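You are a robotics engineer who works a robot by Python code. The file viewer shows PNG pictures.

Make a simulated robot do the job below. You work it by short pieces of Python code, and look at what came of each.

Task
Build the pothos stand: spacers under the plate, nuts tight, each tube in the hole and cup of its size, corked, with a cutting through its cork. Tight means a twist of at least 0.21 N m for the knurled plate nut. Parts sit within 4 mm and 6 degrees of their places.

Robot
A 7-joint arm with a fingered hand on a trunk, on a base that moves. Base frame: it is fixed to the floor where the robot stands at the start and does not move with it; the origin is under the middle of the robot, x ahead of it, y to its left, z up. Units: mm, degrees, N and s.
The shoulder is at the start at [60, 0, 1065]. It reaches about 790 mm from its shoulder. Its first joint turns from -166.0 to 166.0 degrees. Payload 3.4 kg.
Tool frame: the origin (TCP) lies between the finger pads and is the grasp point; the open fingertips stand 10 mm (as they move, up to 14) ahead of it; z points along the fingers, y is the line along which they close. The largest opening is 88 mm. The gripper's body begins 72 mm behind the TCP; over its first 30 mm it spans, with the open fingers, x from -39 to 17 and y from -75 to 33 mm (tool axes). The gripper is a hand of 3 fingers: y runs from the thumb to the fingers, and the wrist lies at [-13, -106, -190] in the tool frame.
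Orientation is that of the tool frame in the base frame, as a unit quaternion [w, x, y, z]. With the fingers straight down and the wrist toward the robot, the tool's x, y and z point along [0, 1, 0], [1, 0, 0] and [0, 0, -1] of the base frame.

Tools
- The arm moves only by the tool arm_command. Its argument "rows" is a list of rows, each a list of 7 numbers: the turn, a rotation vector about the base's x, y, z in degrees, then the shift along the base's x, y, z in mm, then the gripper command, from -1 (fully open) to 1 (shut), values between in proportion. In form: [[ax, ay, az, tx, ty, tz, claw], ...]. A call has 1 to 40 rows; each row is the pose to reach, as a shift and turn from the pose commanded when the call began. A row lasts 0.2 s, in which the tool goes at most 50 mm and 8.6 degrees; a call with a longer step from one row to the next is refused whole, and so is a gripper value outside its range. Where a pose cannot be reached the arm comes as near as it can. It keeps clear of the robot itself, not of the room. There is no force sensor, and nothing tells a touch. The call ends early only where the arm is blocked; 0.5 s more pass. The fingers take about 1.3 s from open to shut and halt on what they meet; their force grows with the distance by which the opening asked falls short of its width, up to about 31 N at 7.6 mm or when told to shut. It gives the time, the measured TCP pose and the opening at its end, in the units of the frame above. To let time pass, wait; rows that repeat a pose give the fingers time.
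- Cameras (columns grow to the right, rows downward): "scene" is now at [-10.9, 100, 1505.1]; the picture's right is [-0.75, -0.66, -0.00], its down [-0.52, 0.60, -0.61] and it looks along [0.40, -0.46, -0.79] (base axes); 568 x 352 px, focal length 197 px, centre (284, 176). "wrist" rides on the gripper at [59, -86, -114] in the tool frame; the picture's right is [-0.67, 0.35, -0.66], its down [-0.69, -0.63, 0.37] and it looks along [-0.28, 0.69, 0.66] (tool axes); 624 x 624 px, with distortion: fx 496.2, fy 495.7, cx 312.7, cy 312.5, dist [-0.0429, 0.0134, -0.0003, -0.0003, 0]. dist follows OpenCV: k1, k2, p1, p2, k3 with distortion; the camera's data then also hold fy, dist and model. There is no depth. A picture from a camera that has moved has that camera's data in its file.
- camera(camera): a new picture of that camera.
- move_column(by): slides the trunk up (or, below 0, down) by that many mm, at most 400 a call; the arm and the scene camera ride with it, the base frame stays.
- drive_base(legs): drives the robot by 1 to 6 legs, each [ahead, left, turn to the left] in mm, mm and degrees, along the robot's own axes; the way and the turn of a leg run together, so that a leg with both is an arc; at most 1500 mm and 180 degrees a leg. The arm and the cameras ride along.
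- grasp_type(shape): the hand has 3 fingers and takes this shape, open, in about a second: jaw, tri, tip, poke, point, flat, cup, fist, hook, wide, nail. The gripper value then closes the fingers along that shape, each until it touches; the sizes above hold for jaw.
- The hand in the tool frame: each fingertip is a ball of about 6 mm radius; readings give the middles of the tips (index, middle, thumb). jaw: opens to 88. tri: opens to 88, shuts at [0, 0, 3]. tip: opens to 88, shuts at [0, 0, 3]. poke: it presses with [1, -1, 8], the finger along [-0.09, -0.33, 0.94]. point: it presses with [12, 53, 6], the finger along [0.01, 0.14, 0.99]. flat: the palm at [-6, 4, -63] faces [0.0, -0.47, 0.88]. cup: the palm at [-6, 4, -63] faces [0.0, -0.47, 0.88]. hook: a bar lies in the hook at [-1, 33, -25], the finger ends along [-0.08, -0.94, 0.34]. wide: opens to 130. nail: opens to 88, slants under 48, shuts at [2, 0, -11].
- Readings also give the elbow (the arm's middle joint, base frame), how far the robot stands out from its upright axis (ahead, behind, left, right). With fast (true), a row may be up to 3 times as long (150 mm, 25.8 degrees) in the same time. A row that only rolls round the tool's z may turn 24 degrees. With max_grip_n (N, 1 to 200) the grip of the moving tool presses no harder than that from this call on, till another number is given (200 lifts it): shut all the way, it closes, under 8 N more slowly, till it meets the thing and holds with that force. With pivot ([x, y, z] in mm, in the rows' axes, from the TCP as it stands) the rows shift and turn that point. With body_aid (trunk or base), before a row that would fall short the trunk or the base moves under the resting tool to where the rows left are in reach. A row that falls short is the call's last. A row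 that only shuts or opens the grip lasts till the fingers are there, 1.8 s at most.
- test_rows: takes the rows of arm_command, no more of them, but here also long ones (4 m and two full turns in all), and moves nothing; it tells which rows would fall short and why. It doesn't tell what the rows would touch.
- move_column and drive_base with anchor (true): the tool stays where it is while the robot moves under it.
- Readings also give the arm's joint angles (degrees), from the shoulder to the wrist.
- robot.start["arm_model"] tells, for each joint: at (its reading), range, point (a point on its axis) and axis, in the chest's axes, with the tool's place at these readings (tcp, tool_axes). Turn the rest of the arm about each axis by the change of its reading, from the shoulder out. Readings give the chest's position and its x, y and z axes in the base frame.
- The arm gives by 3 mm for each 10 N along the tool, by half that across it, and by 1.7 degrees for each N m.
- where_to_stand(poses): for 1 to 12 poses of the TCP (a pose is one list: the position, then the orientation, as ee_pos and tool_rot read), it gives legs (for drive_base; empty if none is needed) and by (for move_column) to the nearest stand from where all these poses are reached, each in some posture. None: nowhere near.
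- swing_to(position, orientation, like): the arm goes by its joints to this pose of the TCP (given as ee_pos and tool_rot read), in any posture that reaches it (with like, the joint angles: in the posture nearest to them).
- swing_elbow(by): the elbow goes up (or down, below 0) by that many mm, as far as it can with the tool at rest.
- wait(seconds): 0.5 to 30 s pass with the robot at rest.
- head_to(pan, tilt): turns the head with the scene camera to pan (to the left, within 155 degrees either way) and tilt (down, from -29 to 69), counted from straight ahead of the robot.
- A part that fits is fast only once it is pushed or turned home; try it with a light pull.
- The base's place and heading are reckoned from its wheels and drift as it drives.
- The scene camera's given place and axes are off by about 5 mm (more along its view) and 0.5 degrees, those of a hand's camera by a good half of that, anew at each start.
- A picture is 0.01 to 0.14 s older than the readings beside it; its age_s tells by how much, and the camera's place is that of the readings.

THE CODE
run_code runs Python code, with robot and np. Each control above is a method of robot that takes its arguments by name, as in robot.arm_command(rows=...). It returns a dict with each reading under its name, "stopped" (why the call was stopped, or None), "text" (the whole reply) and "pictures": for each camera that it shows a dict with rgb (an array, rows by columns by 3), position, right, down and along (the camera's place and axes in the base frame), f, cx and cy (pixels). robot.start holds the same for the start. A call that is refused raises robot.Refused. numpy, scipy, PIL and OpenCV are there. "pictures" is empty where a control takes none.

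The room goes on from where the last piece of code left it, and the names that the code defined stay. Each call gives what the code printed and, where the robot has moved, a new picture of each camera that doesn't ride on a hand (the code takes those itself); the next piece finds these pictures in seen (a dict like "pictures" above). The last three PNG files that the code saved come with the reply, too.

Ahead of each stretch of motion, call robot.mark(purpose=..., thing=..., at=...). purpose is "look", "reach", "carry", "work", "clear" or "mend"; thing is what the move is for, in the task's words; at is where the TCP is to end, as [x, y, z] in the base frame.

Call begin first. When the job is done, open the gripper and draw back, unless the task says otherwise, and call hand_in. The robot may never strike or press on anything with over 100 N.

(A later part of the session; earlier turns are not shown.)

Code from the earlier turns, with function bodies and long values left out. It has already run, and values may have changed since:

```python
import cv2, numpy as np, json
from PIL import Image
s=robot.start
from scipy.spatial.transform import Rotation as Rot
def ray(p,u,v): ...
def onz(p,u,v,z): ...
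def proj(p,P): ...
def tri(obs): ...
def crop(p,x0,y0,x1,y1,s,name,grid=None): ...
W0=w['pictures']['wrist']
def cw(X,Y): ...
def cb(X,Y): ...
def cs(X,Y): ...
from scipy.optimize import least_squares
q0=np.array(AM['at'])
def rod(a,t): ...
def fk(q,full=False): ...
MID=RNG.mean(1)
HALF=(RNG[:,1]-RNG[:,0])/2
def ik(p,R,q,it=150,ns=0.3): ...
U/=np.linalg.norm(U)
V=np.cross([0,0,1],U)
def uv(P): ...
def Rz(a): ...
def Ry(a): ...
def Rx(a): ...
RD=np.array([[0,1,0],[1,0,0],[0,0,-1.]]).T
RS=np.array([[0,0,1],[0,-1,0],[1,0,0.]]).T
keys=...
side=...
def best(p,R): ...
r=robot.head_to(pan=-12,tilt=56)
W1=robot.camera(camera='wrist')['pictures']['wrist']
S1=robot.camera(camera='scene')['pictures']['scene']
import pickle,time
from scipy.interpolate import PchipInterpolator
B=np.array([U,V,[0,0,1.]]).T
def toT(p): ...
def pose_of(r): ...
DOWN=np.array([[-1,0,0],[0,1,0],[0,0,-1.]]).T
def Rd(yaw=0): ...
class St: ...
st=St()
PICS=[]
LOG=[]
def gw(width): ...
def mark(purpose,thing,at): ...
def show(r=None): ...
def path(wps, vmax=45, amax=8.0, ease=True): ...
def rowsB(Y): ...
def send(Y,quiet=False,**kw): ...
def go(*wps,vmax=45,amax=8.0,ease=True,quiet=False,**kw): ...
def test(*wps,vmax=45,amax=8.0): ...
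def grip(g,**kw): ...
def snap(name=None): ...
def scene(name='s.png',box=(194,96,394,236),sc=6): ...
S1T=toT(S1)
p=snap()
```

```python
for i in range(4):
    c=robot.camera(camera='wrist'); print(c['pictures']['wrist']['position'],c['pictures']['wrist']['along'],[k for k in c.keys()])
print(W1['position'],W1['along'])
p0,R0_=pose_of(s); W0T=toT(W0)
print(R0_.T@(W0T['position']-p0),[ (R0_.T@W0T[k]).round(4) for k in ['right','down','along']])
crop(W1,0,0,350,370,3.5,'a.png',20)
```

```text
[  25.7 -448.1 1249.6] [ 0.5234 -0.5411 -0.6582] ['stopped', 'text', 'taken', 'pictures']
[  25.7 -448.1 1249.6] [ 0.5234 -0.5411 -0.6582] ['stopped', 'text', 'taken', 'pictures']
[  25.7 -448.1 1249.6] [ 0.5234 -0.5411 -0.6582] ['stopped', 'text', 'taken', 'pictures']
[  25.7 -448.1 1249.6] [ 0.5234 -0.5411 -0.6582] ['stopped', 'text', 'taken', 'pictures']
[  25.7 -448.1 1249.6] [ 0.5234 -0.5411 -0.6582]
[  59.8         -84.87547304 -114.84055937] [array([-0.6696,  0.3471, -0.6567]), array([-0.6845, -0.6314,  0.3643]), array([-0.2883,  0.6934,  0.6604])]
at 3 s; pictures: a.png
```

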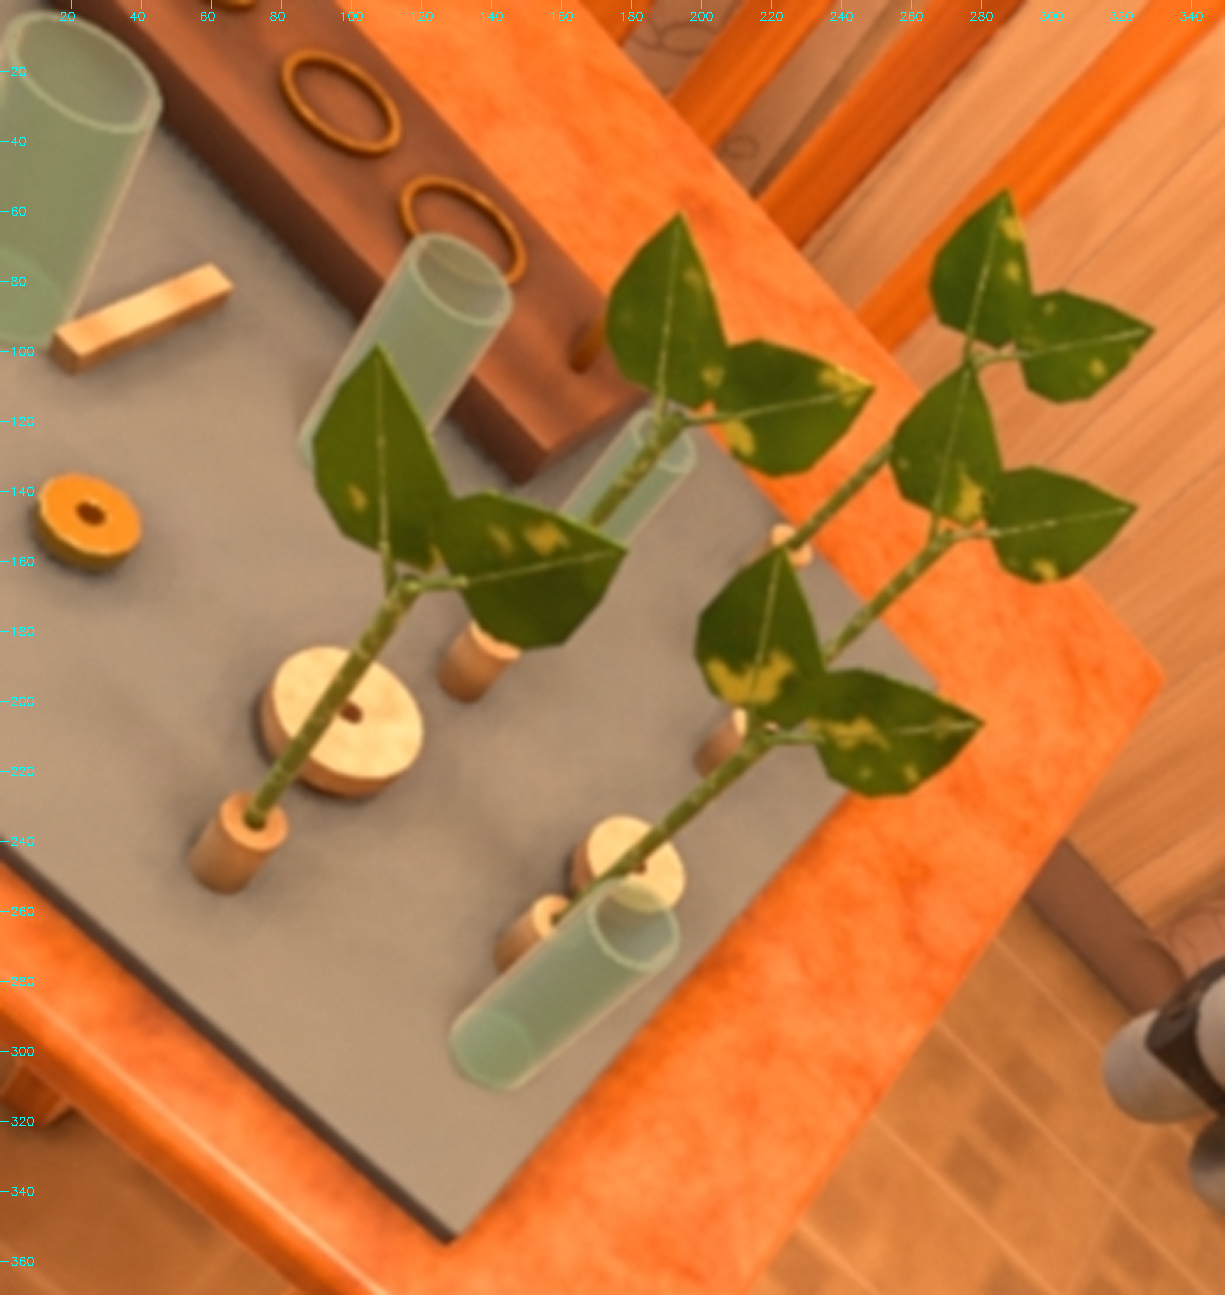

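```python
mark('reach','spacer',(40,637,812))
go(((340,530,1085),Rd(0),-1))
snap('a.png')
go(((185,600,985),Rd(0),-0.6))
snap('b.png')
```

```text
t 6.2 p [ 339.9  531.8 1085.7] dp [-0.1  1.8  0.7] dR [-0.16 -0.03 -0.1 ] w 87.6 q [ -6.  -8. -48. 111.  24.  49. -56.] stop None
pic 1
t 8.0 p [183.2 597.1 986.3] dp [-1.8 -2.9  1.3] dR [-0.22 -0.13 -0.1 ] w 70.1 q [-14.  -3. -27. 128.  21.  20. -32.] stop None
pic 2
at 8 s; pictures: scene, a.png, b.png
```

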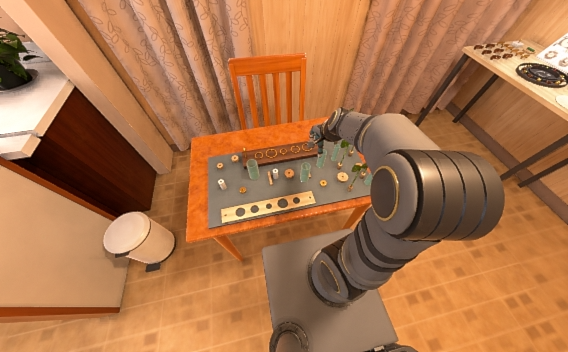

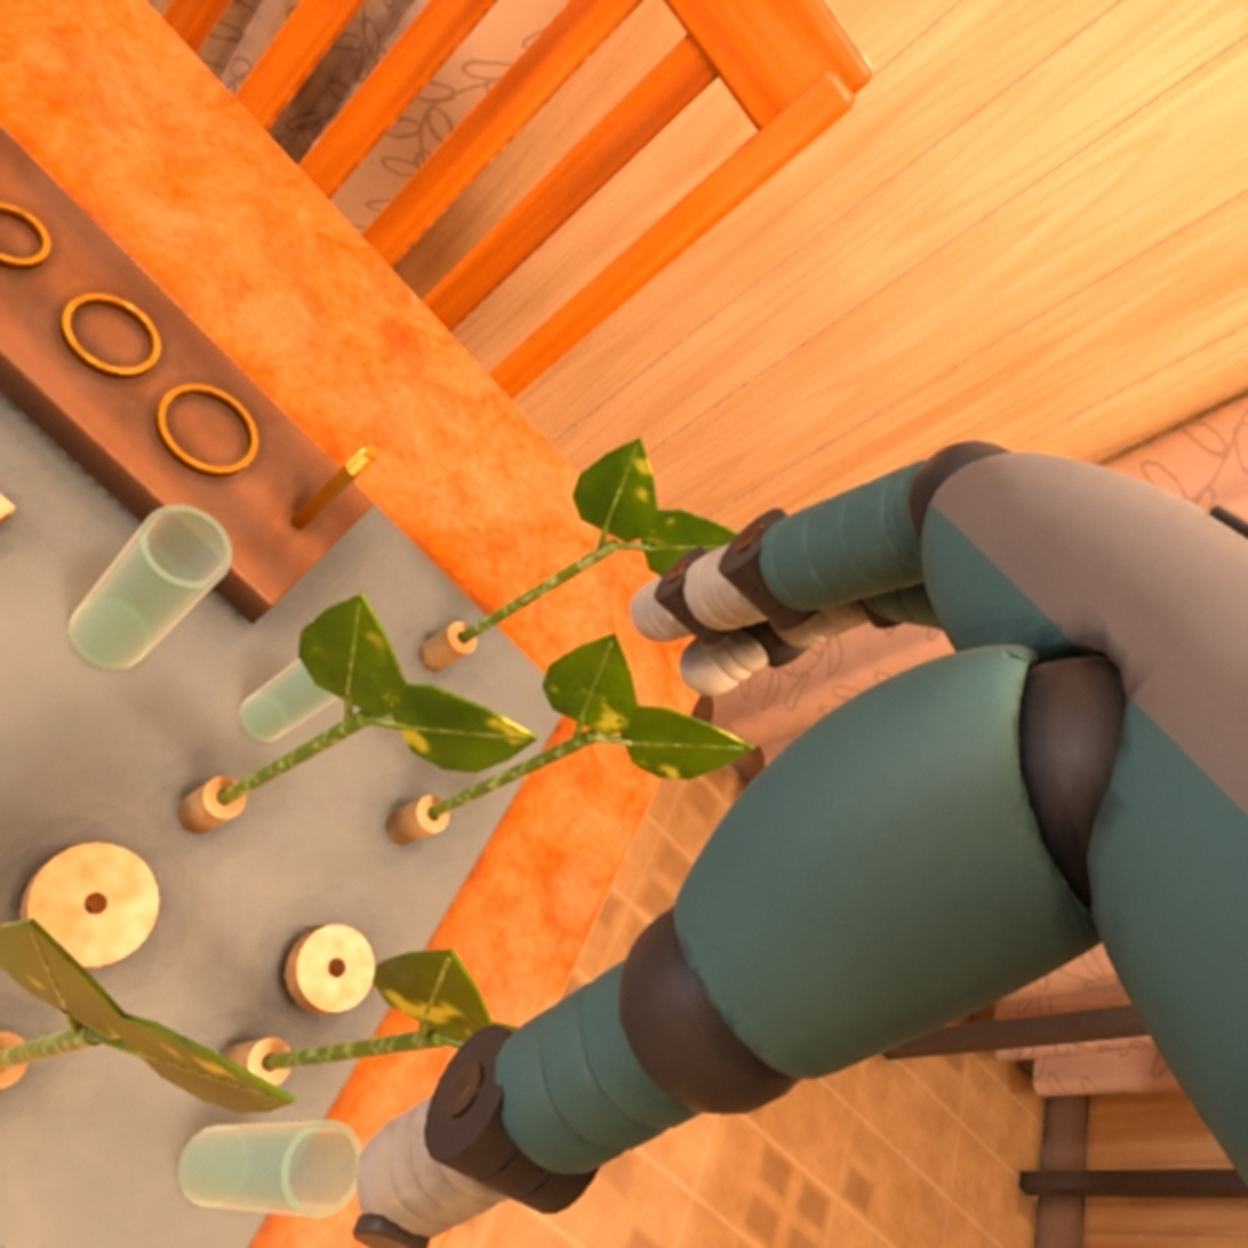

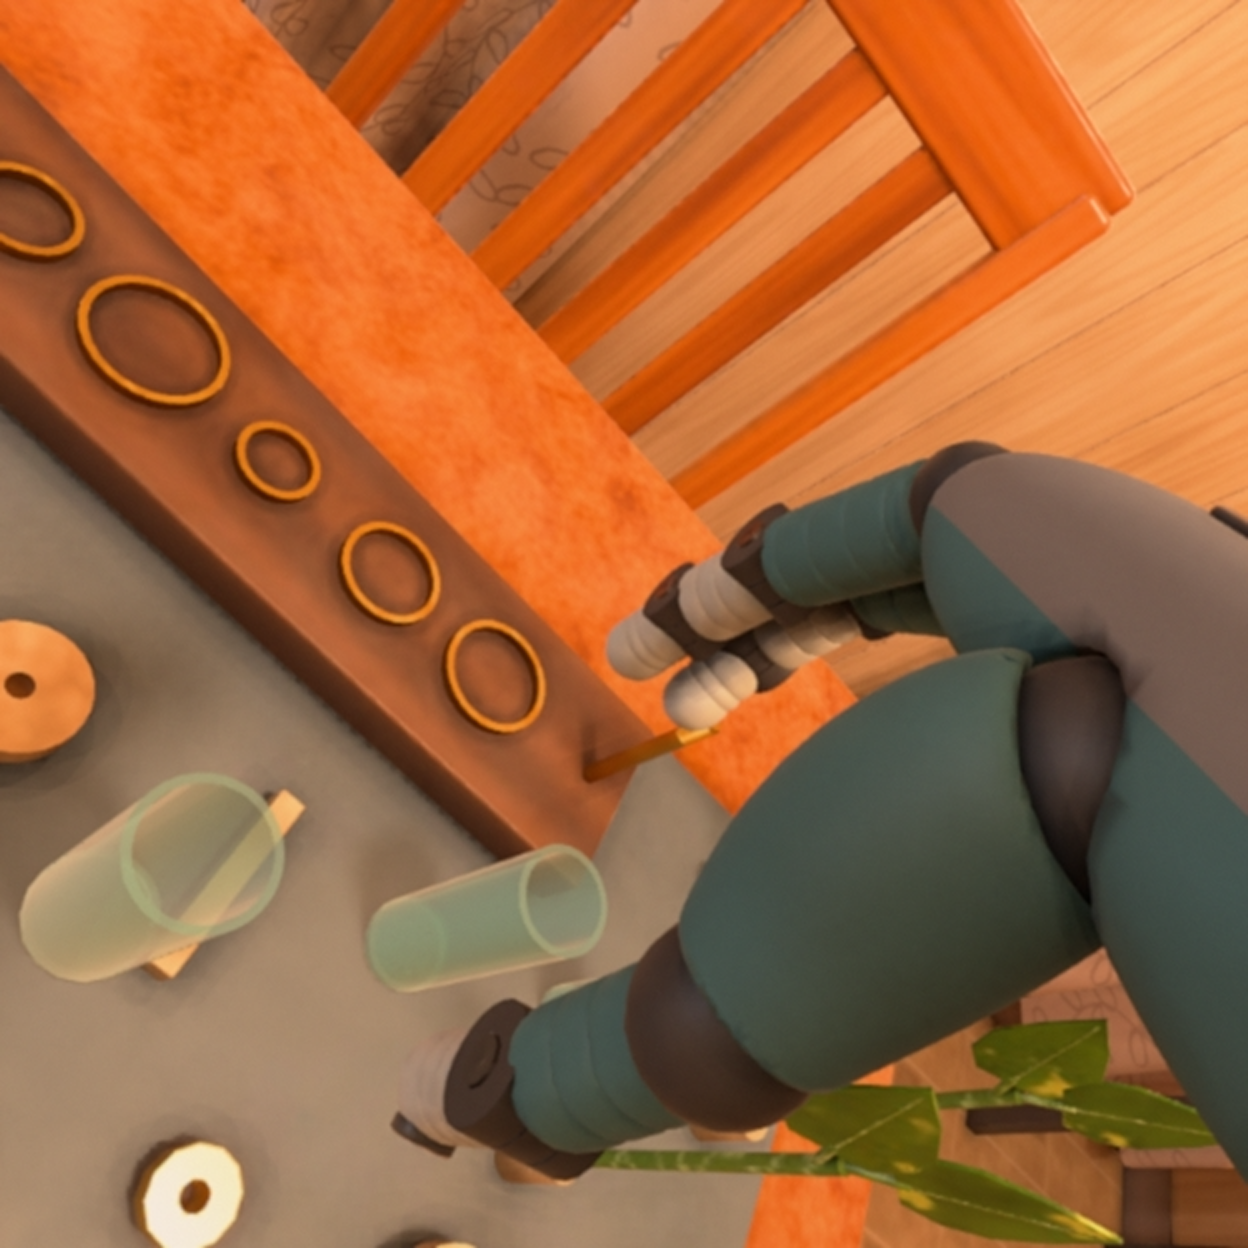

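```python
for l in LOG: print(l[2]); print()
for p in PICS: print((p['tR'].T@(p['position']-p['tp'])).round(1),[ (p['tR'].T@p[k]).round(4) for k in ['right','along']], p['age_s'])
c=toT(robot.camera(camera='wrist')['pictures']['wrist']); print(c['position'],PICS[-1]['position'],c['along'],PICS[-1]['along'])
print(cv2.phaseCorrelate(c['rgb'][:500,:280,0].astype(np.float32),PICS[-1]['rgb'][:500,:280,0].astype(np.float32)))
```

```text
clock: 6.2
ee_pos: [360.5, -518.0, 1085.7]
tool_rot: [-0.001, 0.832, 0.554, -0.001]
grip_width: 87.6
shape: jaw
fingertips: [[5.1, 49.4, 1.4], [-8.9, 50.3, 2.6], [-0.1, -50.2, 0.7]]
joint angles: [-6.1, -8.4, -47.8, 111.1, 24.4, 49.3, -55.8]
elbow: [122.4, -212.0, 1324.9]
joints allow a turn about the tool's z of: [170.0, -90.0]
trunk travel left (down, up): [-538.0, 52.0]
robot x, y, heading: [90.8, -167.6, -23.4]
stands out: [451.0, 269.0, 276.0, 280.0]
chest position: [89.0, -167.0, 1063.2]
chest axes: [[0.9168, -0.3994, 0.0006], [0.3994, 0.9168, -0.0002], [-0.0005, 0.0005, 1.0]]
head pan, tilt: [-12.0, 55.9]

clock: 8.0
ee_pos: [481.0, -398.5, 986.3]
tool_rot: [-0.001, 0.832, 0.554, -0.002]
grip_width: 70.1
shape: jaw
fingertips: [[4.9, 39.8, 3.3], [-9.2, 40.8, 3.0], [0.3, -39.9, 2.7]]
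joint angles: [-14.1, -3.1, -27.4, 127.7, 20.9, 20.5, -32.1]
elbow: [160.8, -211.2, 1325.3]
joints allow a turn about the tool's z of: [0.0, 0.0]
trunk travel left (down, up): [-538.0, 52.0]
robot x, y, heading: [90.8, -167.6, -23.4]
stands out: [514.0, 269.0, 276.0, 277.0]
chest position: [89.9, -166.3, 1064.1]
chest axes: [[0.9168, -0.3994, 0.0005], [0.3994, 0.9168, -0.0004], [-0.0003, 0.0006, 1.0]]
head pan, tilt: [-12.0, 55.9]

[  57.   -85.4 -114.7] [array([-0.6692,  0.3502, -0.6553]), array([-0.284 ,  0.6944,  0.6612])] 0.033
[  60.1  -85.5 -113.6] [array([-0.6677,  0.3493, -0.6573]), array([-0.2857,  0.6951,  0.6597])] 0.052
[  57.1  -83.8 -114.4] [array([-0.6695,  0.3481, -0.6561]), array([-0.2854,  0.695 ,  0.6599])] 0.046
[ 125.71554009  513.86924697 1100.9       ] [ 125.71554009  513.86924697 1100.9       ] [ 0.28807405  0.69196757 -0.662     ] [ 0.28807405  0.69196757 -0.662     ]
((-0.0035717703666193756, -0.0007388719822642997), 0.9923639989429051)
at 8 s; pictures: none, as the robot has not moved
```

```python
CAMT=np.array([59,-86,-114.])
def camtcp(p): return p['position']-p['cR']@CAMT
for p in PICS: print(camtcp(p)-p['cp'])
P1,P2=PICS[1],PICS[2]
h=lambda X,Y:(X/2-.25,Y/2-.25)
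for n,a,b in [('cup4',(207,429),(495,676)),('cup3',(111,335),(390,573)),('rodRtop',(369,453),(712,732)),('rodRbase',(299,522),(591,773)),('t3top',(186,547),(563,900))]:
    X,e=tri([(P1,*h(*a)),(P2,*h(*b))]);print(n,X.round(1),e)
print(onz(P2,*h(20,685),796),onz(S1T,164+668/6-.5,96+447/6-.5,823))
go(((70,628,915),Rd(0),gw(55)),((42,636,868),Rd(0),gw(48)))
snap('a.png')
print(camtcp(PICS[-1])-st.p)
```

```text
[1.99001638 0.53445196 0.71802313]
[-1.49124476  2.67328747  0.5       ]
[-0.28445991 -0.13075303  1.9       ]
cup4 [217.8 754.6 800. ] [array([-0.1,  0. ]), array([ 0.1, -0. ])]
cup3 [160.5 756.  799.8] [array([-0.1,  0. ]), array([ 0.1, -0. ])]
rodRtop [277.  750.7 869.5] [array([-0.9,  1. ]), array([ 1. , -1.2])]
rodRbase [276.8 755.1 796.4] [array([ 0. , -0.1]), array([-0. ,  0.1])]
t3top [255.5 660.9 861.5] [array([ 0.1, -0.1]), array([-0. ,  0.1])]
[102.17364096 636.0661106  796.        ] [ 48.72182147 645.74398174 823.        ]
t 9.9 p [ 43.  636.4 866.6] dp [ 1.   0.4 -1.4] dR [-0.22 -0.13 -0.1 ] w 48.1 q [-34.  23. -23. 124.   2.  -2.  13.] stop None
pic 3
[0.46411121 1.74972984 0.9       ]
at 10 s; pictures: scene, a.png
```

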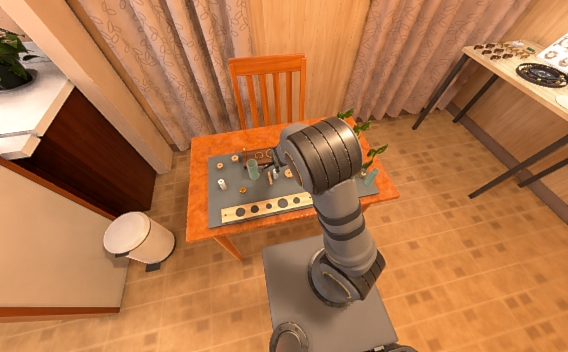

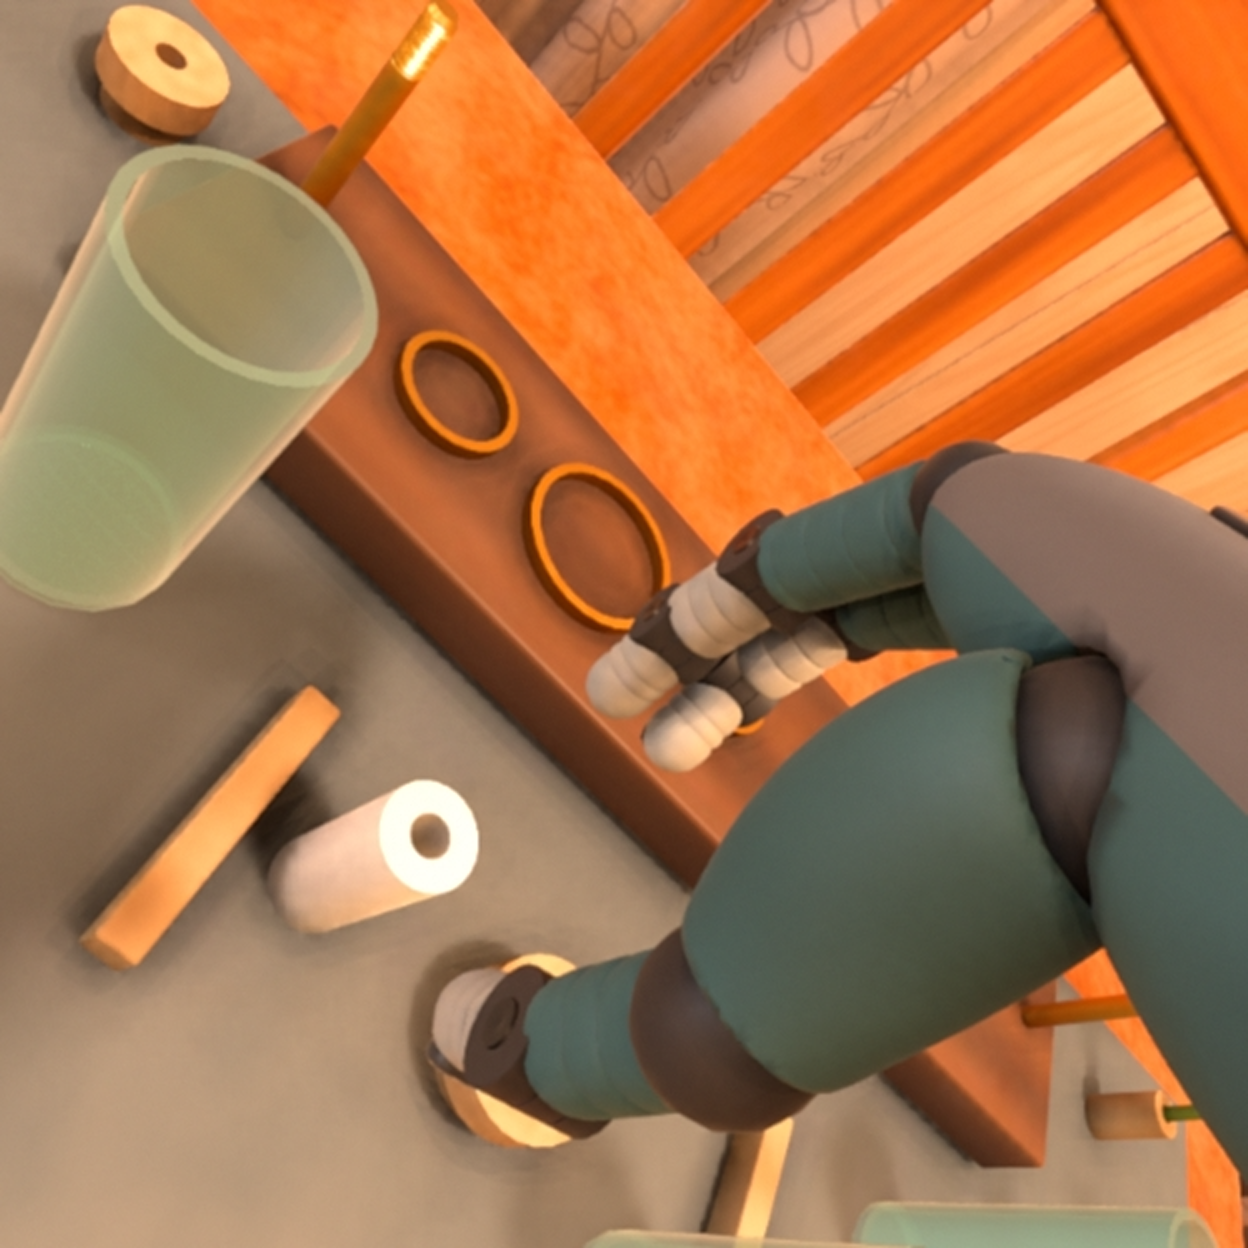

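```python
from scipy.ndimage import map_coordinates, gaussian_filter
def lum(p,ch=None):
    k='L'+str(ch)
    if k not in p:
        im=p['rgb'].astype(float)
        p[k]=gaussian_filter(im@np.array(ch if ch is not None else [.4,.45,.15]),0.6)
    return p[k]
HM=np.zeros((624,624),np.uint8)
cv2.fillPoly(HM,[np.array([(624,245),(500,215),(460,222),(380,250),(335,275),(305,300),(285,345),(320,392),(365,385),(340,450),(305,478),(245,490),(205,495),(170,590),(180,624),(300,590),(400,550),(545,475),(624,620)])],1)
def circ(c,n=48,a0=0,a1=360):
    a=np.radians(np.linspace(a0,a1,n,endpoint=(a1-a0<360)))
    return np.array(c[:3])+c[3]*np.c_[np.cos(a),np.sin(a),0*a]
def snapedges(p,uvs,nrm,kind,srch=4,ch=None,mask=True,w=1.5):
    L=lum(p,ch); ts=np.arange(-srch,srch+.01,.25)
    tan=np.c_[-nrm[:,1],nrm[:,0]]
    def samp(off):
        o=0
        for k in (-1,0,1):
            X=uvs[:,None,:]+(ts+off)[None,:,None]*nrm[:,None,:]+k*.7*tan[:,None,:]
            o=o+map_coordinates(L,[X[...,1],X[...,0]],order=1,mode='nearest')
        return o/3
    if kind=='ridge': S=samp(0)-.5*(samp(w*1.6)+samp(-w*1.6))
    elif kind=='out': S=samp(-.75)-samp(.75)
    elif kind=='in': S=samp(.75)-samp(-.75)
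    else: S=np.abs(samp(.75)-samp(-.75))
    k=S.argmax(1); ii=np.arange(len(k)); kk=np.clip(k,1,len(ts)-2)
    a,b,c=S[ii,kk-1],S[ii,kk],S[ii,kk+1]; den=a-2*b+c
    t=ts[kk]+.25*np.clip(.5*(a-c)/np.where(np.abs(den)<1e-9,-1e-9,den),-1,1)
    E=uvs+t[:,None]*nrm
    ok=(k>0)&(k<len(ts)-1)&(b>3)&(E.min(1)>4)&(E.max(1)<619)
    if mask:
        Ei=np.clip(E.round().astype(int),0,623); ok&=HM[Ei[:,1],Ei[:,0]]==0
    return E,ok,b
def circ_obs(p,c,kind,srch=4,n=48,a0=0,a1=360,**kw):
    X=circ(c,n,a0,a1); uvs=proj(p,X); X2=circ([*c[:3],c[3]+.05],n,a0,a1)
    X3=circ(c,n,a0+.5,a1+.5); T=proj(p,X3)-uvs; T/=np.linalg.norm(T,axis=1)[:,None]
    N=np.c_[T[:,1],-T[:,0]]; N*=np.sign(((proj(p,X2)-uvs)*N).sum(1))[:,None]
    E,ok,b=snapedges(p,uvs,N,kind,srch,**kw)
    ok&=((X-p['position'])@p['along']>30)
    D=(X-np.array(c[:3]))/c[3]
    return D[ok],E[ok],N[ok]
def moved(p,dt,dr):
    q=dict(p); Rm=Rot.from_rotvec(np.radians(dr)).as_matrix()
    q['position']=p['position']+dt
    for k in ['right','down','along']: q[k]=Rm@p[k]
    return q
for p in PICS:
    M=np.array([p['right'],p['down'],p['along']]); u_,_,vt=np.linalg.svd(M); M=u_@vt; p['right'],p['down'],p['along']=M
def draw(p,curves=[],pts=[],box=None,sc=2,name='a.png',grid=None):
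    x0,y0,x1,y1=box or (0,0,624,624)
    x0,y0=max(0,int(x0)),max(0,int(y0)); x1,y1=min(624,int(x1)),min(624,int(y1))
    c=np.ascontiguousarray(cv2.resize(p['rgb'][y0:y1,x0:x1],None,fx=sc,fy=sc,interpolation=cv2.INTER_CUBIC))
    f=lambda q:((np.array(q)-[x0,y0]+.5)*sc-.5)
    for X in curves:
        X=np.atleast_2d(X)
        if ((X-p['position'])@p['along']).min()<20: continue
        q=f(proj(p,X))
        if np.abs(q).max()>5000: continue
        for a in q: cv2.circle(c,tuple((a*16).astype(int)),16,(0,0,255),-1,cv2.LINE_AA,4)
    for E in pts:
        for a in f(E): cv2.circle(c,tuple((a*16).astype(int)),16,(255,0,255),-1,cv2.LINE_AA,4)
    if grid:
        for x in range((x0//grid+1)*grid,x1,grid):
            X=int((x-x0+.5)*sc); cv2.line(c,(X,0),(X,8),(0,255,255),1); cv2.putText(c,str(x),(X-12,20),0,.4,(0,255,255),1)
        for y in range((y0//grid+1)*grid,y1,grid):
            Y=int((y-y0+.5)*sc); cv2.line(c,(0,Y),(8,Y),(0,255,255),1); cv2.putText(c,str(y),(10,Y+4),0,.4,(0,255,255),1)
    if name: Image.fromarray(c).save(name)
    return c
P0,P3=PICS[0],PICS[3]
a35=lambda X,Y:(X/3.5-.5,Y/3.5-.5)
for n,o in dict(cup2=[(P2,*h(15,209)),(P3,*h(458,392))],cup5=[(P2,*h(154,340)),(P3,*h(598,546))],cup1=[(P2,*h(278,461)),(P1,*h(8,235))],
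  corkD=[(P0,*a35(351,712)),(P1,*h(96,903))],corkE=[(P0,*a35(638,866)),(P1,*h(337,967))],nut2=[(P0,*a35(90,513)),(P2,*h(195,1196))],
  t4=[(P0,*a35(83,72)),(P2,*h(203,854))],t2=[(P0,*a35(633,925)),(P1,*h(322,1168))],rodRbase=[(P1,*h(299,522)),(P2,*h(591,773)),(P3,*h(1030,1015))]).items():
    X,e=tri(o);print(n,X.round(1),e)
for n,a,z in [('sp2',(429,836),818),('corkB',(171,56),795),('t5',(243,265),862),('rodLtop',(440,14),869)]: print(n,onz(P3,*h(*a),z).round(1))
```

```text
cup2 [-12.8 755.8 802.9] [array([ 0.3, -1.1]), array([-0.5,  1.4])]
cup5 [ 44.5 760.  798. ] [array([ 0.1, -0.3]), array([-0.2,  0.4])]
cup1 [103.4 756.1 801.2] [array([-0.3,  0.3]), array([ 0.2, -0.2])]
corkD [325.2 567.6 783.7] [array([-1. , -0.3]), array([1.5, 0.1])]
corkE [421.3 605.7 781. ] [array([-0.9, -0.1]), array([1.2, 0. ])]
nut2 [235.3 560.2 777.9] [array([-0.3, -0. ]), array([ 0.5, -0.2])]
t4 [163.6 606.8 860.1] [array([-0.7, -0. ]), array([ 1.4, -0.3])]
t2 [428.6 522.2 856.6] [array([-0.9, -0.1]), array([ 1.4, -0.1])]
rodRbase [276.9 756.1 795.6] [array([ 0.4, -0.2]), array([-0.1, -0.5]), array([-0.3,  1. ])]
sp2 [ 40.7 644.5 818. ]
corkB [-122.3  775.4  795. ]
t5 [-51.1 673.4 862. ]
rodLtop [-71.2 760.  869. ]
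at 10 s; pictures: none, as the robot has not moved
```

```python
from scipy.sparse import lil_matrix
OBJ={ # name: [u,v,z,r], kind
'cup2':[[-12.5,757,800,14.5],'ridge'],'cup5':[[45,757,800,21.5],'ridge'],'cup1':[[103,756,800,12.5],'ridge'],'cup3':[[160.5,756,800,16.5],'ridge'],'cup4':[[217.8,754.6,800,18.5],'ridge'],
't3':[[255.5,661,860,14],'ridge'],'t4':[[163.6,606.8,860,16.5],'ridge'],'t2':[[428.6,522.2,857,12],'ridge'],'t5':[[-51,673.4,860,19],'ridge'],
'cD':[[325.2,567.6,785,3],'in'],'cE':[[421.3,605.7,783,3],'in'],'n2':[[235.3,560.2,779,3.5],'in'],'cC':[[102,636,790,3],'in'],
's2':[[40.7,644.5,818,10],'out'],'s2h':[[40.7,644.5,818,3.6],'in'],'cB':[[-122.3,775.4,795,3],'in']}
VIS={0:['cup3','cup4','t3','t4','t2','cD','n2'],1:['cup1','cup3','cup4','t3','t2','cD','cE'],2:['cup2','cup5','cup1','cup3','cup4','t3','t4','n2','cC'],3:['cup2','cup5','t5','s2','s2h','cB']}
ims=[draw(PICS[i],[circ(OBJ[n][0],32) for n in VIS[i]],name=f'{"abc"[i-1]}.png') for i in (1,2,3)]
```

```text
at 10 s; pictures: a.png, b.png, c.png
```

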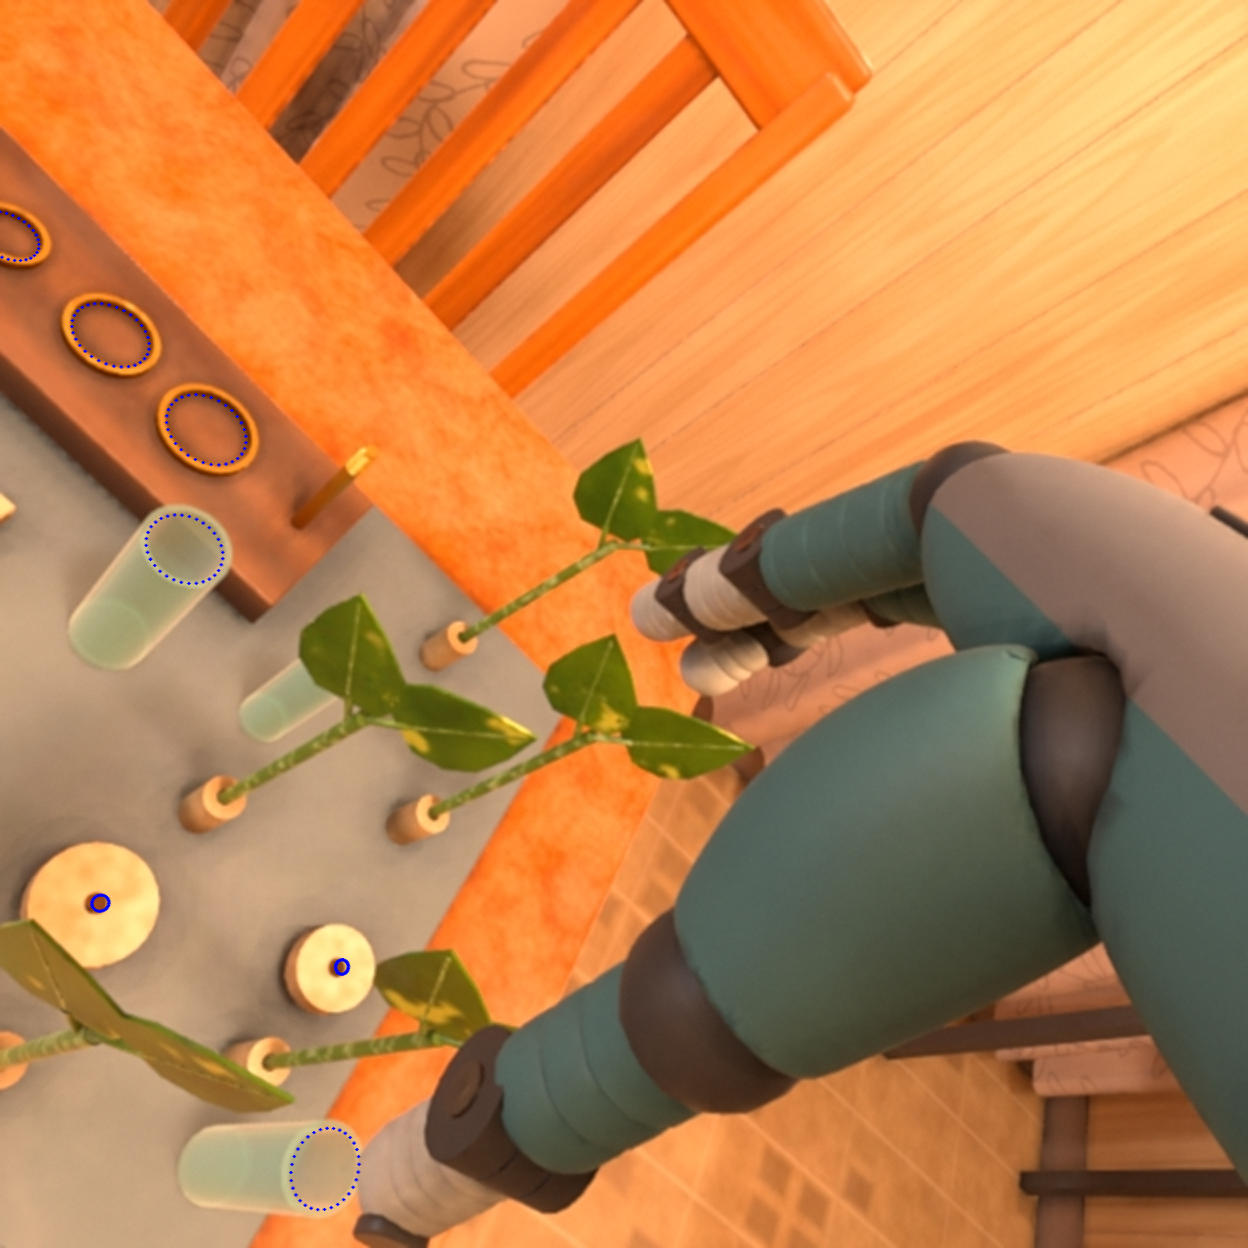

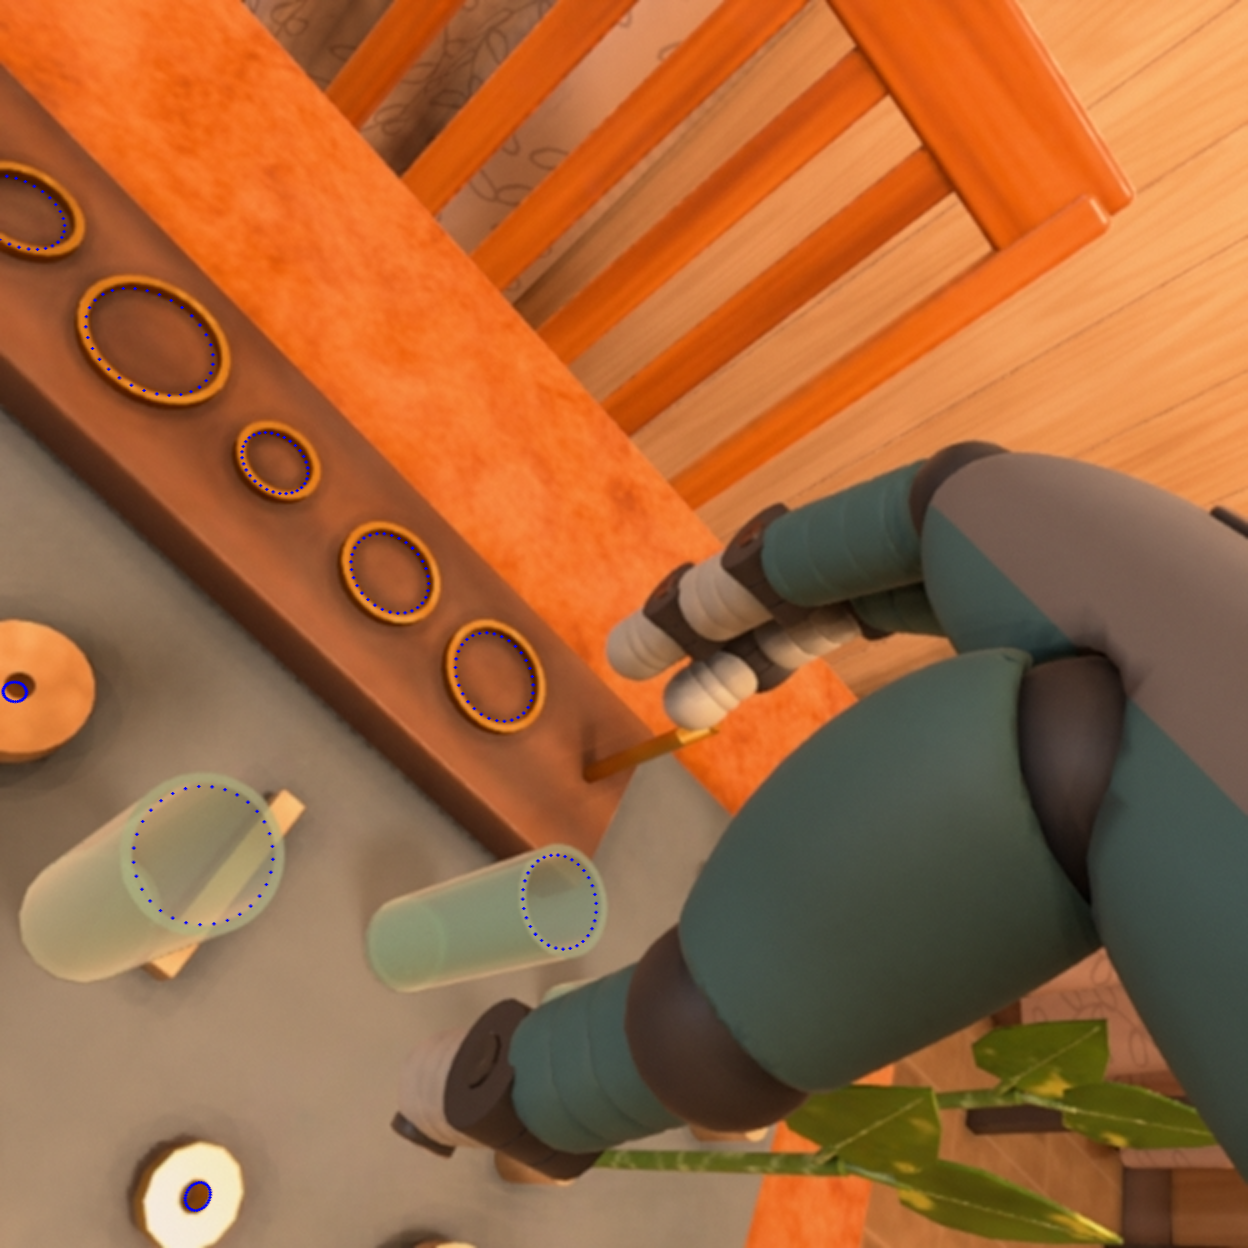

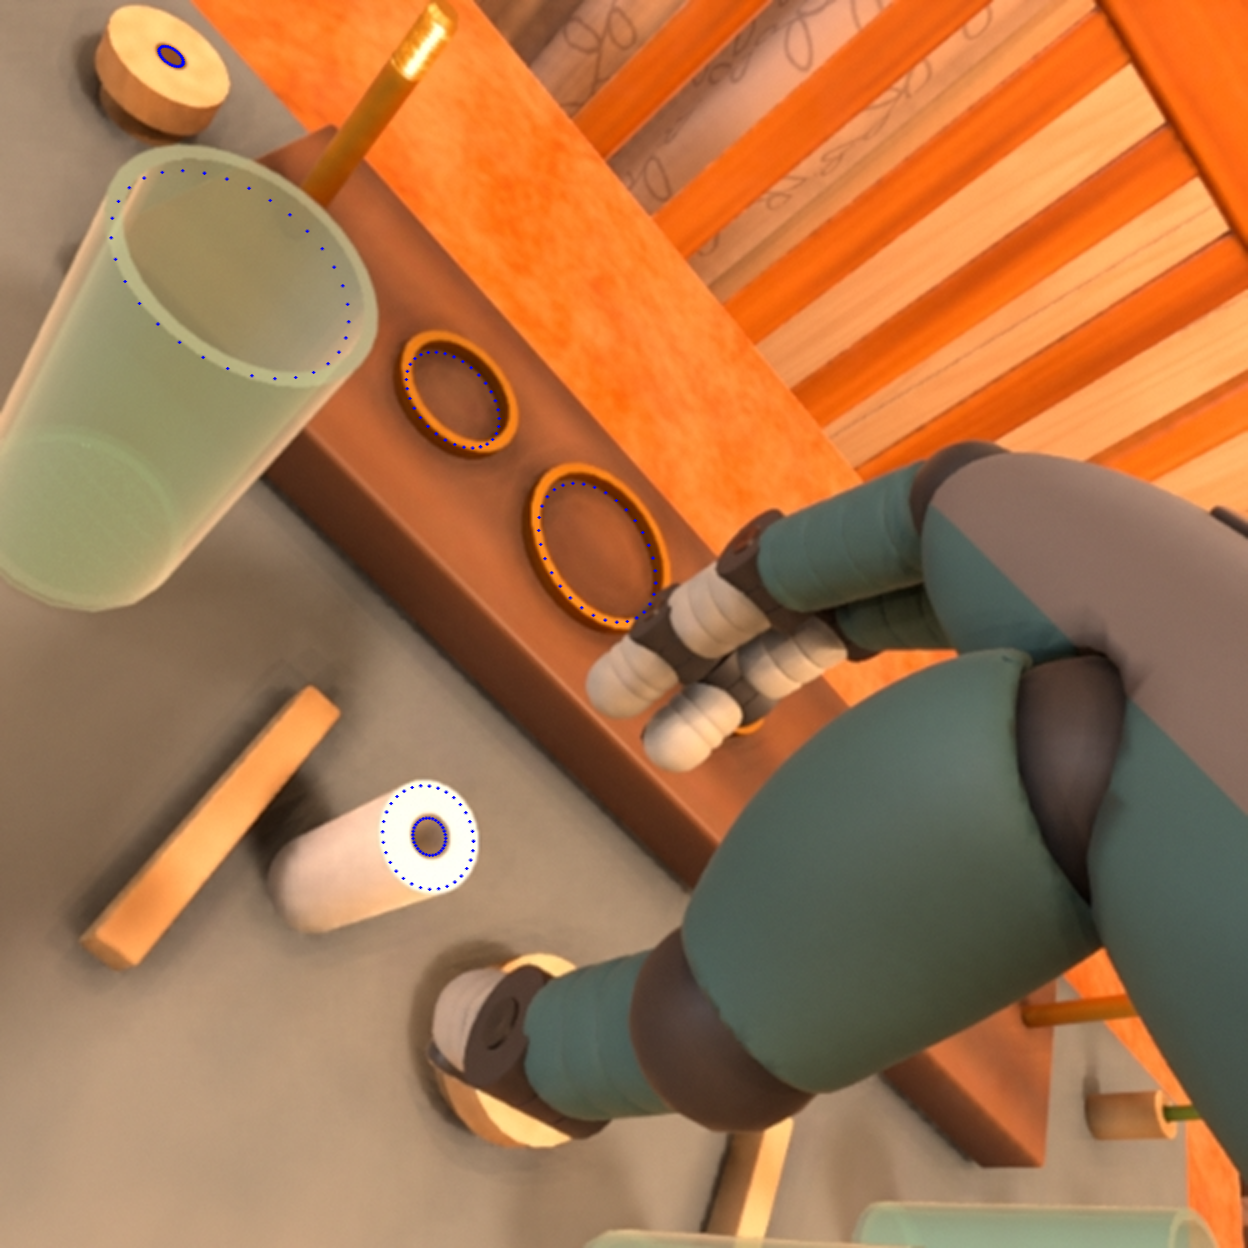

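```python
for n,r_ in dict(cup2=16.5,cup5=23.5,cup1=14,cup3=18.5,cup4=21,t3=15,t4=17.5,t2=12.7,t5=20,s2=11).items(): OBJ[n][0][3]=r_
OBJ['cC'][0][2]=796
CH={'t':[0.0,.5,.5],'c':[.4,.45,.15],'s':[0,.4,.6],'n':[.4,.45,.15],'p':[.3,.6,.1],'h':[.4,.45,.15]}
CAMR=np.mean([p['cR'].T@np.array([p['right'],p['down'],p['along']]).T for p in PICS],0); u_,_,vt=np.linalg.svd(CAMR); CAMR=u_@vt
MOUNT=np.zeros(6); DEV={}
def campose(p,mount=None,dev=None):
    mount=MOUNT if mount is None else mount
    dev=DEV.get(p['i'],np.zeros(6)) if dev is None else dev
    Rt=Rot.from_rotvec(np.radians(dev[3:])).as_matrix()@p['cR']; t=p['cp']+dev[:3]
    M=Rt@Rot.from_rotvec(np.radians(mount[3:])).as_matrix()@CAMR
    q=dict(p); q['position']=t+Rt@(CAMT+mount[:3]); q['right'],q['down'],q['along']=M.T; q['Rt']=Rt; q['t']=t
    return q
def givendev(p):
    M=np.array([p['right'],p['down'],p['along']]).T; Rt=M@CAMR.T
    return np.r_[p['position']-Rt@CAMT-p['cp'],np.degrees(Rot.from_matrix(Rt@p['cR'].T).as_rotvec())]
for p in PICS:
    print(givendev(p).round(2),(p['tp']-p['cp']).round(1))
    for ch in CH.values(): lum(p,ch)
PTOBS=[]  # (pic, name, u, v) manual point observations
def getobs(i,n,srch):
    c,kind=OBJ[n][:2]; p=campose(PICS[i]); ch=CH[n[0]]; lum(PICS[i],ch); p=campose(PICS[i])
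    scale=p['f']/np.linalg.norm(np.array(c[:3])-p['position'])
    rp=c[3]*scale
    return circ_obs(p,c,kind,min(srch,max(1.5,rp*.7)),n=int(np.clip(rp*1.5,12,48)),ch=ch,w=max(1.0,scale*.9))
def BA(pics=None,srchs=(6,3,2),fixmount=False,verbose=True,free=None):
    global MOUNT
    pics=pics or sorted(VIS); names=[n for n in OBJ if any(n in VIS[i] for i in pics) and (free is None or n in free)]
    for srch in srchs:
        obs=[(i,n,*getobs(i,n,srch)) for i in pics for n in VIS[i]]
        obs=[o for o in obs if len(o[2])>3]
        x0=np.r_[MOUNT,np.concatenate([DEV.get(i,np.zeros(6)) for i in pics]),np.concatenate([OBJ[n][0] for n in names]+[[]])]
        oo=6+6*len(pics); ni={n:oo+4*k for k,n in enumerate(names)}; pi_={i:6+6*k for k,i in enumerate(pics)}; M0=MOUNT.copy()
        def res(x,parts=False):
            R_=[];cams={i:campose(PICS[i],x[:6],x[pi_[i]:pi_[i]+6]) for i in pics}
            get=lambda n:x[ni[n]:ni[n]+4] if n in ni else np.array(OBJ[n][0])
            for i,n,D,E,N in obs:
                c=get(n); e=((proj(cams[i],c[:3]+c[3]*D)-E)*N).sum(1)
                R_.append(e if parts else np.sign(e)*np.sqrt(2*(np.sqrt(1+(e/.3)**2)-1))*.5)
            if parts: return R_
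            R_.append((x[:6]-M0)*1e3 if fixmount else x[:6]/[2,2,2,.3,.3,.3])
            for i in pics:
                d=x[pi_[i]:pi_[i]+6]; g=givendev(PICS[i]); sg=PICS[i].get('sig',1)
                m=np.r_[(g[:3]+PICS[i]['tp']-PICS[i]['cp'])/3,g[3:]/2]
                R_.append((d-m)/(np.array([.7,.7,.7,.08,.08,.08])*sg))
            for n in names: R_.append((get(n)-x0[ni[n]:ni[n]+4])/8)
            for grp in SAMEZ:
                zs=np.array([get(n)[2]+o for n,o in grp if n in OBJ]); R_.append((zs-zs.mean())/.1)
            return np.concatenate(R_)
        so=least_squares(res,x0,method='lm' ,max_nfev=12*len(x0)); x=so.x
        MOUNT=x[:6].copy()
        for i in pics: DEV[i]=x[pi_[i]:pi_[i]+6].copy()
        for n in names: OBJ[n][0]=list(x[ni[n]:ni[n]+4])
    if verbose:
        C=np.sqrt(np.diag(np.linalg.inv(so.jac.T@so.jac)))
        print('mount',MOUNT.round(2),C[:6].round(2))
        for i in pics: print('dev',i,DEV[i].round(2),'given',givendev(PICS[i]).round(2))
        rr=res(x,True)
        for n in OBJ:
            e=[(o[0],len(r_),round(float(np.sqrt(np.mean(r_**2))),2)) for o,r_ in zip(obs,rr) if o[1]==n]
            if e: print(n,np.round(OBJ[n][0],1),C[ni[n]:ni[n]+3].round(1) if n in ni else '',e)
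SAMEZ=[[(f'cup{k}',0) for k in range(1,6)],[('s2',0),('s2h',0)]]
t0=time.time();BA();print(time.time()-t0)
for i in (2,3): draw(campose(PICS[i]),[circ(OBJ[n][0],32) for n in VIS[i]],name=f'{"abc"[i-1]}.png')
```

```text
[1.56 0.81 0.69 0.07 0.12 0.13] [0. 0. 0.]
[-1.42  2.64  0.51 -0.02 -0.05  0.01] [-0.1  1.8  0.7]
[-0.14 -0.32  1.83 -0.06 -0.02 -0.07] [-1.8 -2.9  1.3]
[ 0.68  1.71  0.98  0.02 -0.06 -0.07] [ 1.   0.4 -1.4]
mount [ 0.04 -0.19  0.01 -0.16 -0.16 -0.18] [1.47 1.51 1.56 0.13 0.11 0.13]
dev 0 [0.22 0.27 0.51 0.05 0.09 0.11] given [1.56 0.81 0.69 0.07 0.12 0.13]
dev 1 [-0.53  1.54  0.42  0.01 -0.02 -0.01] given [-1.42  2.64  0.51 -0.02 -0.05  0.01]
dev 2 [-0.34 -0.95  1.2  -0.04 -0.03 -0.05] given [-0.14 -0.32  1.83 -0.06 -0.02 -0.07]
dev 3 [ 0.58  0.5  -0.6  -0.02 -0.05 -0.03] given [ 0.68  1.71  0.98  0.02 -0.06 -0.07]
cup2 [-13.2 760.8 798.8  17. ] [1.5 1.7 1.7] [(2, 18, 0.37), (3, 45, 0.48)]
cup5 [ 44.8 760.  798.8  24.4] [1.5 1.6 1.7] [(2, 45, 0.48), (3, 34, 0.33)]
cup1 [102.8 759.1 798.8  14.4] [1.5 1.6 1.7] [(1, 10, 0.29), (2, 27, 0.22)]
cup3 [160.7 758.3 798.8  19.4] [1.5 1.6 1.7] [(0, 19, 0.11), (1, 27, 0.19), (2, 37, 0.19)]
cup4 [218.6 757.5 798.8  21.9] [1.5 1.7 1.7] [(0, 21, 0.11), (1, 31, 0.19), (2, 40, 0.15)]
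t3 [256.4 662.3 860.5  15.7] [1.5 1.6 1.6] [(0, 18, 0.2), (1, 29, 0.51), (2, 37, 0.51)]
t4 [163.4 606.4 861.1  18.4] [1.5 1.5 1.6] [(0, 19, 0.26), (2, 42, 0.77)]
t2 [428.1 521.3 860.8  13.3] [1.5 1.7 1.7] [(0, 19, 0.61), (1, 20, 0.64)]
t5 [-50.3 674.1 860.6  20.8] [2.1 5.7 5.6] [(3, 38, 0.5)]
cD [325.7 569.  785.2   2. ] [1.6 1.7 1.9] [(0, 8, 0.59), (1, 7, 0.46)]
cE [421.2 604.9 782.7   3.7] [2.8 3.2 7.2] [(1, 12, 0.05)]
n2 [235.3 560.3 778.5   4.1] [1.5 1.6 1.7] [(0, 12, 0.43), (2, 12, 0.14)]
cC [102.4 635.9 795.9   3.9] [1.6 3.3 7.4] [(2, 9, 0.02)]
s2 [ 40.6 643.6 817.5  11. ] [2.2 3.  4.8] [(3, 41, 0.29)]
s2h [ 40.6 643.6 817.5   4.3] [2.2 3.  4.8] [(3, 16, 0.08)]
cB [-122.7  774.   793.7    3.8] [3.1 5.9 5. ] [(3, 12, 0.05)]
8.023629426956177
at 10 s; pictures: b.png, c.png
```

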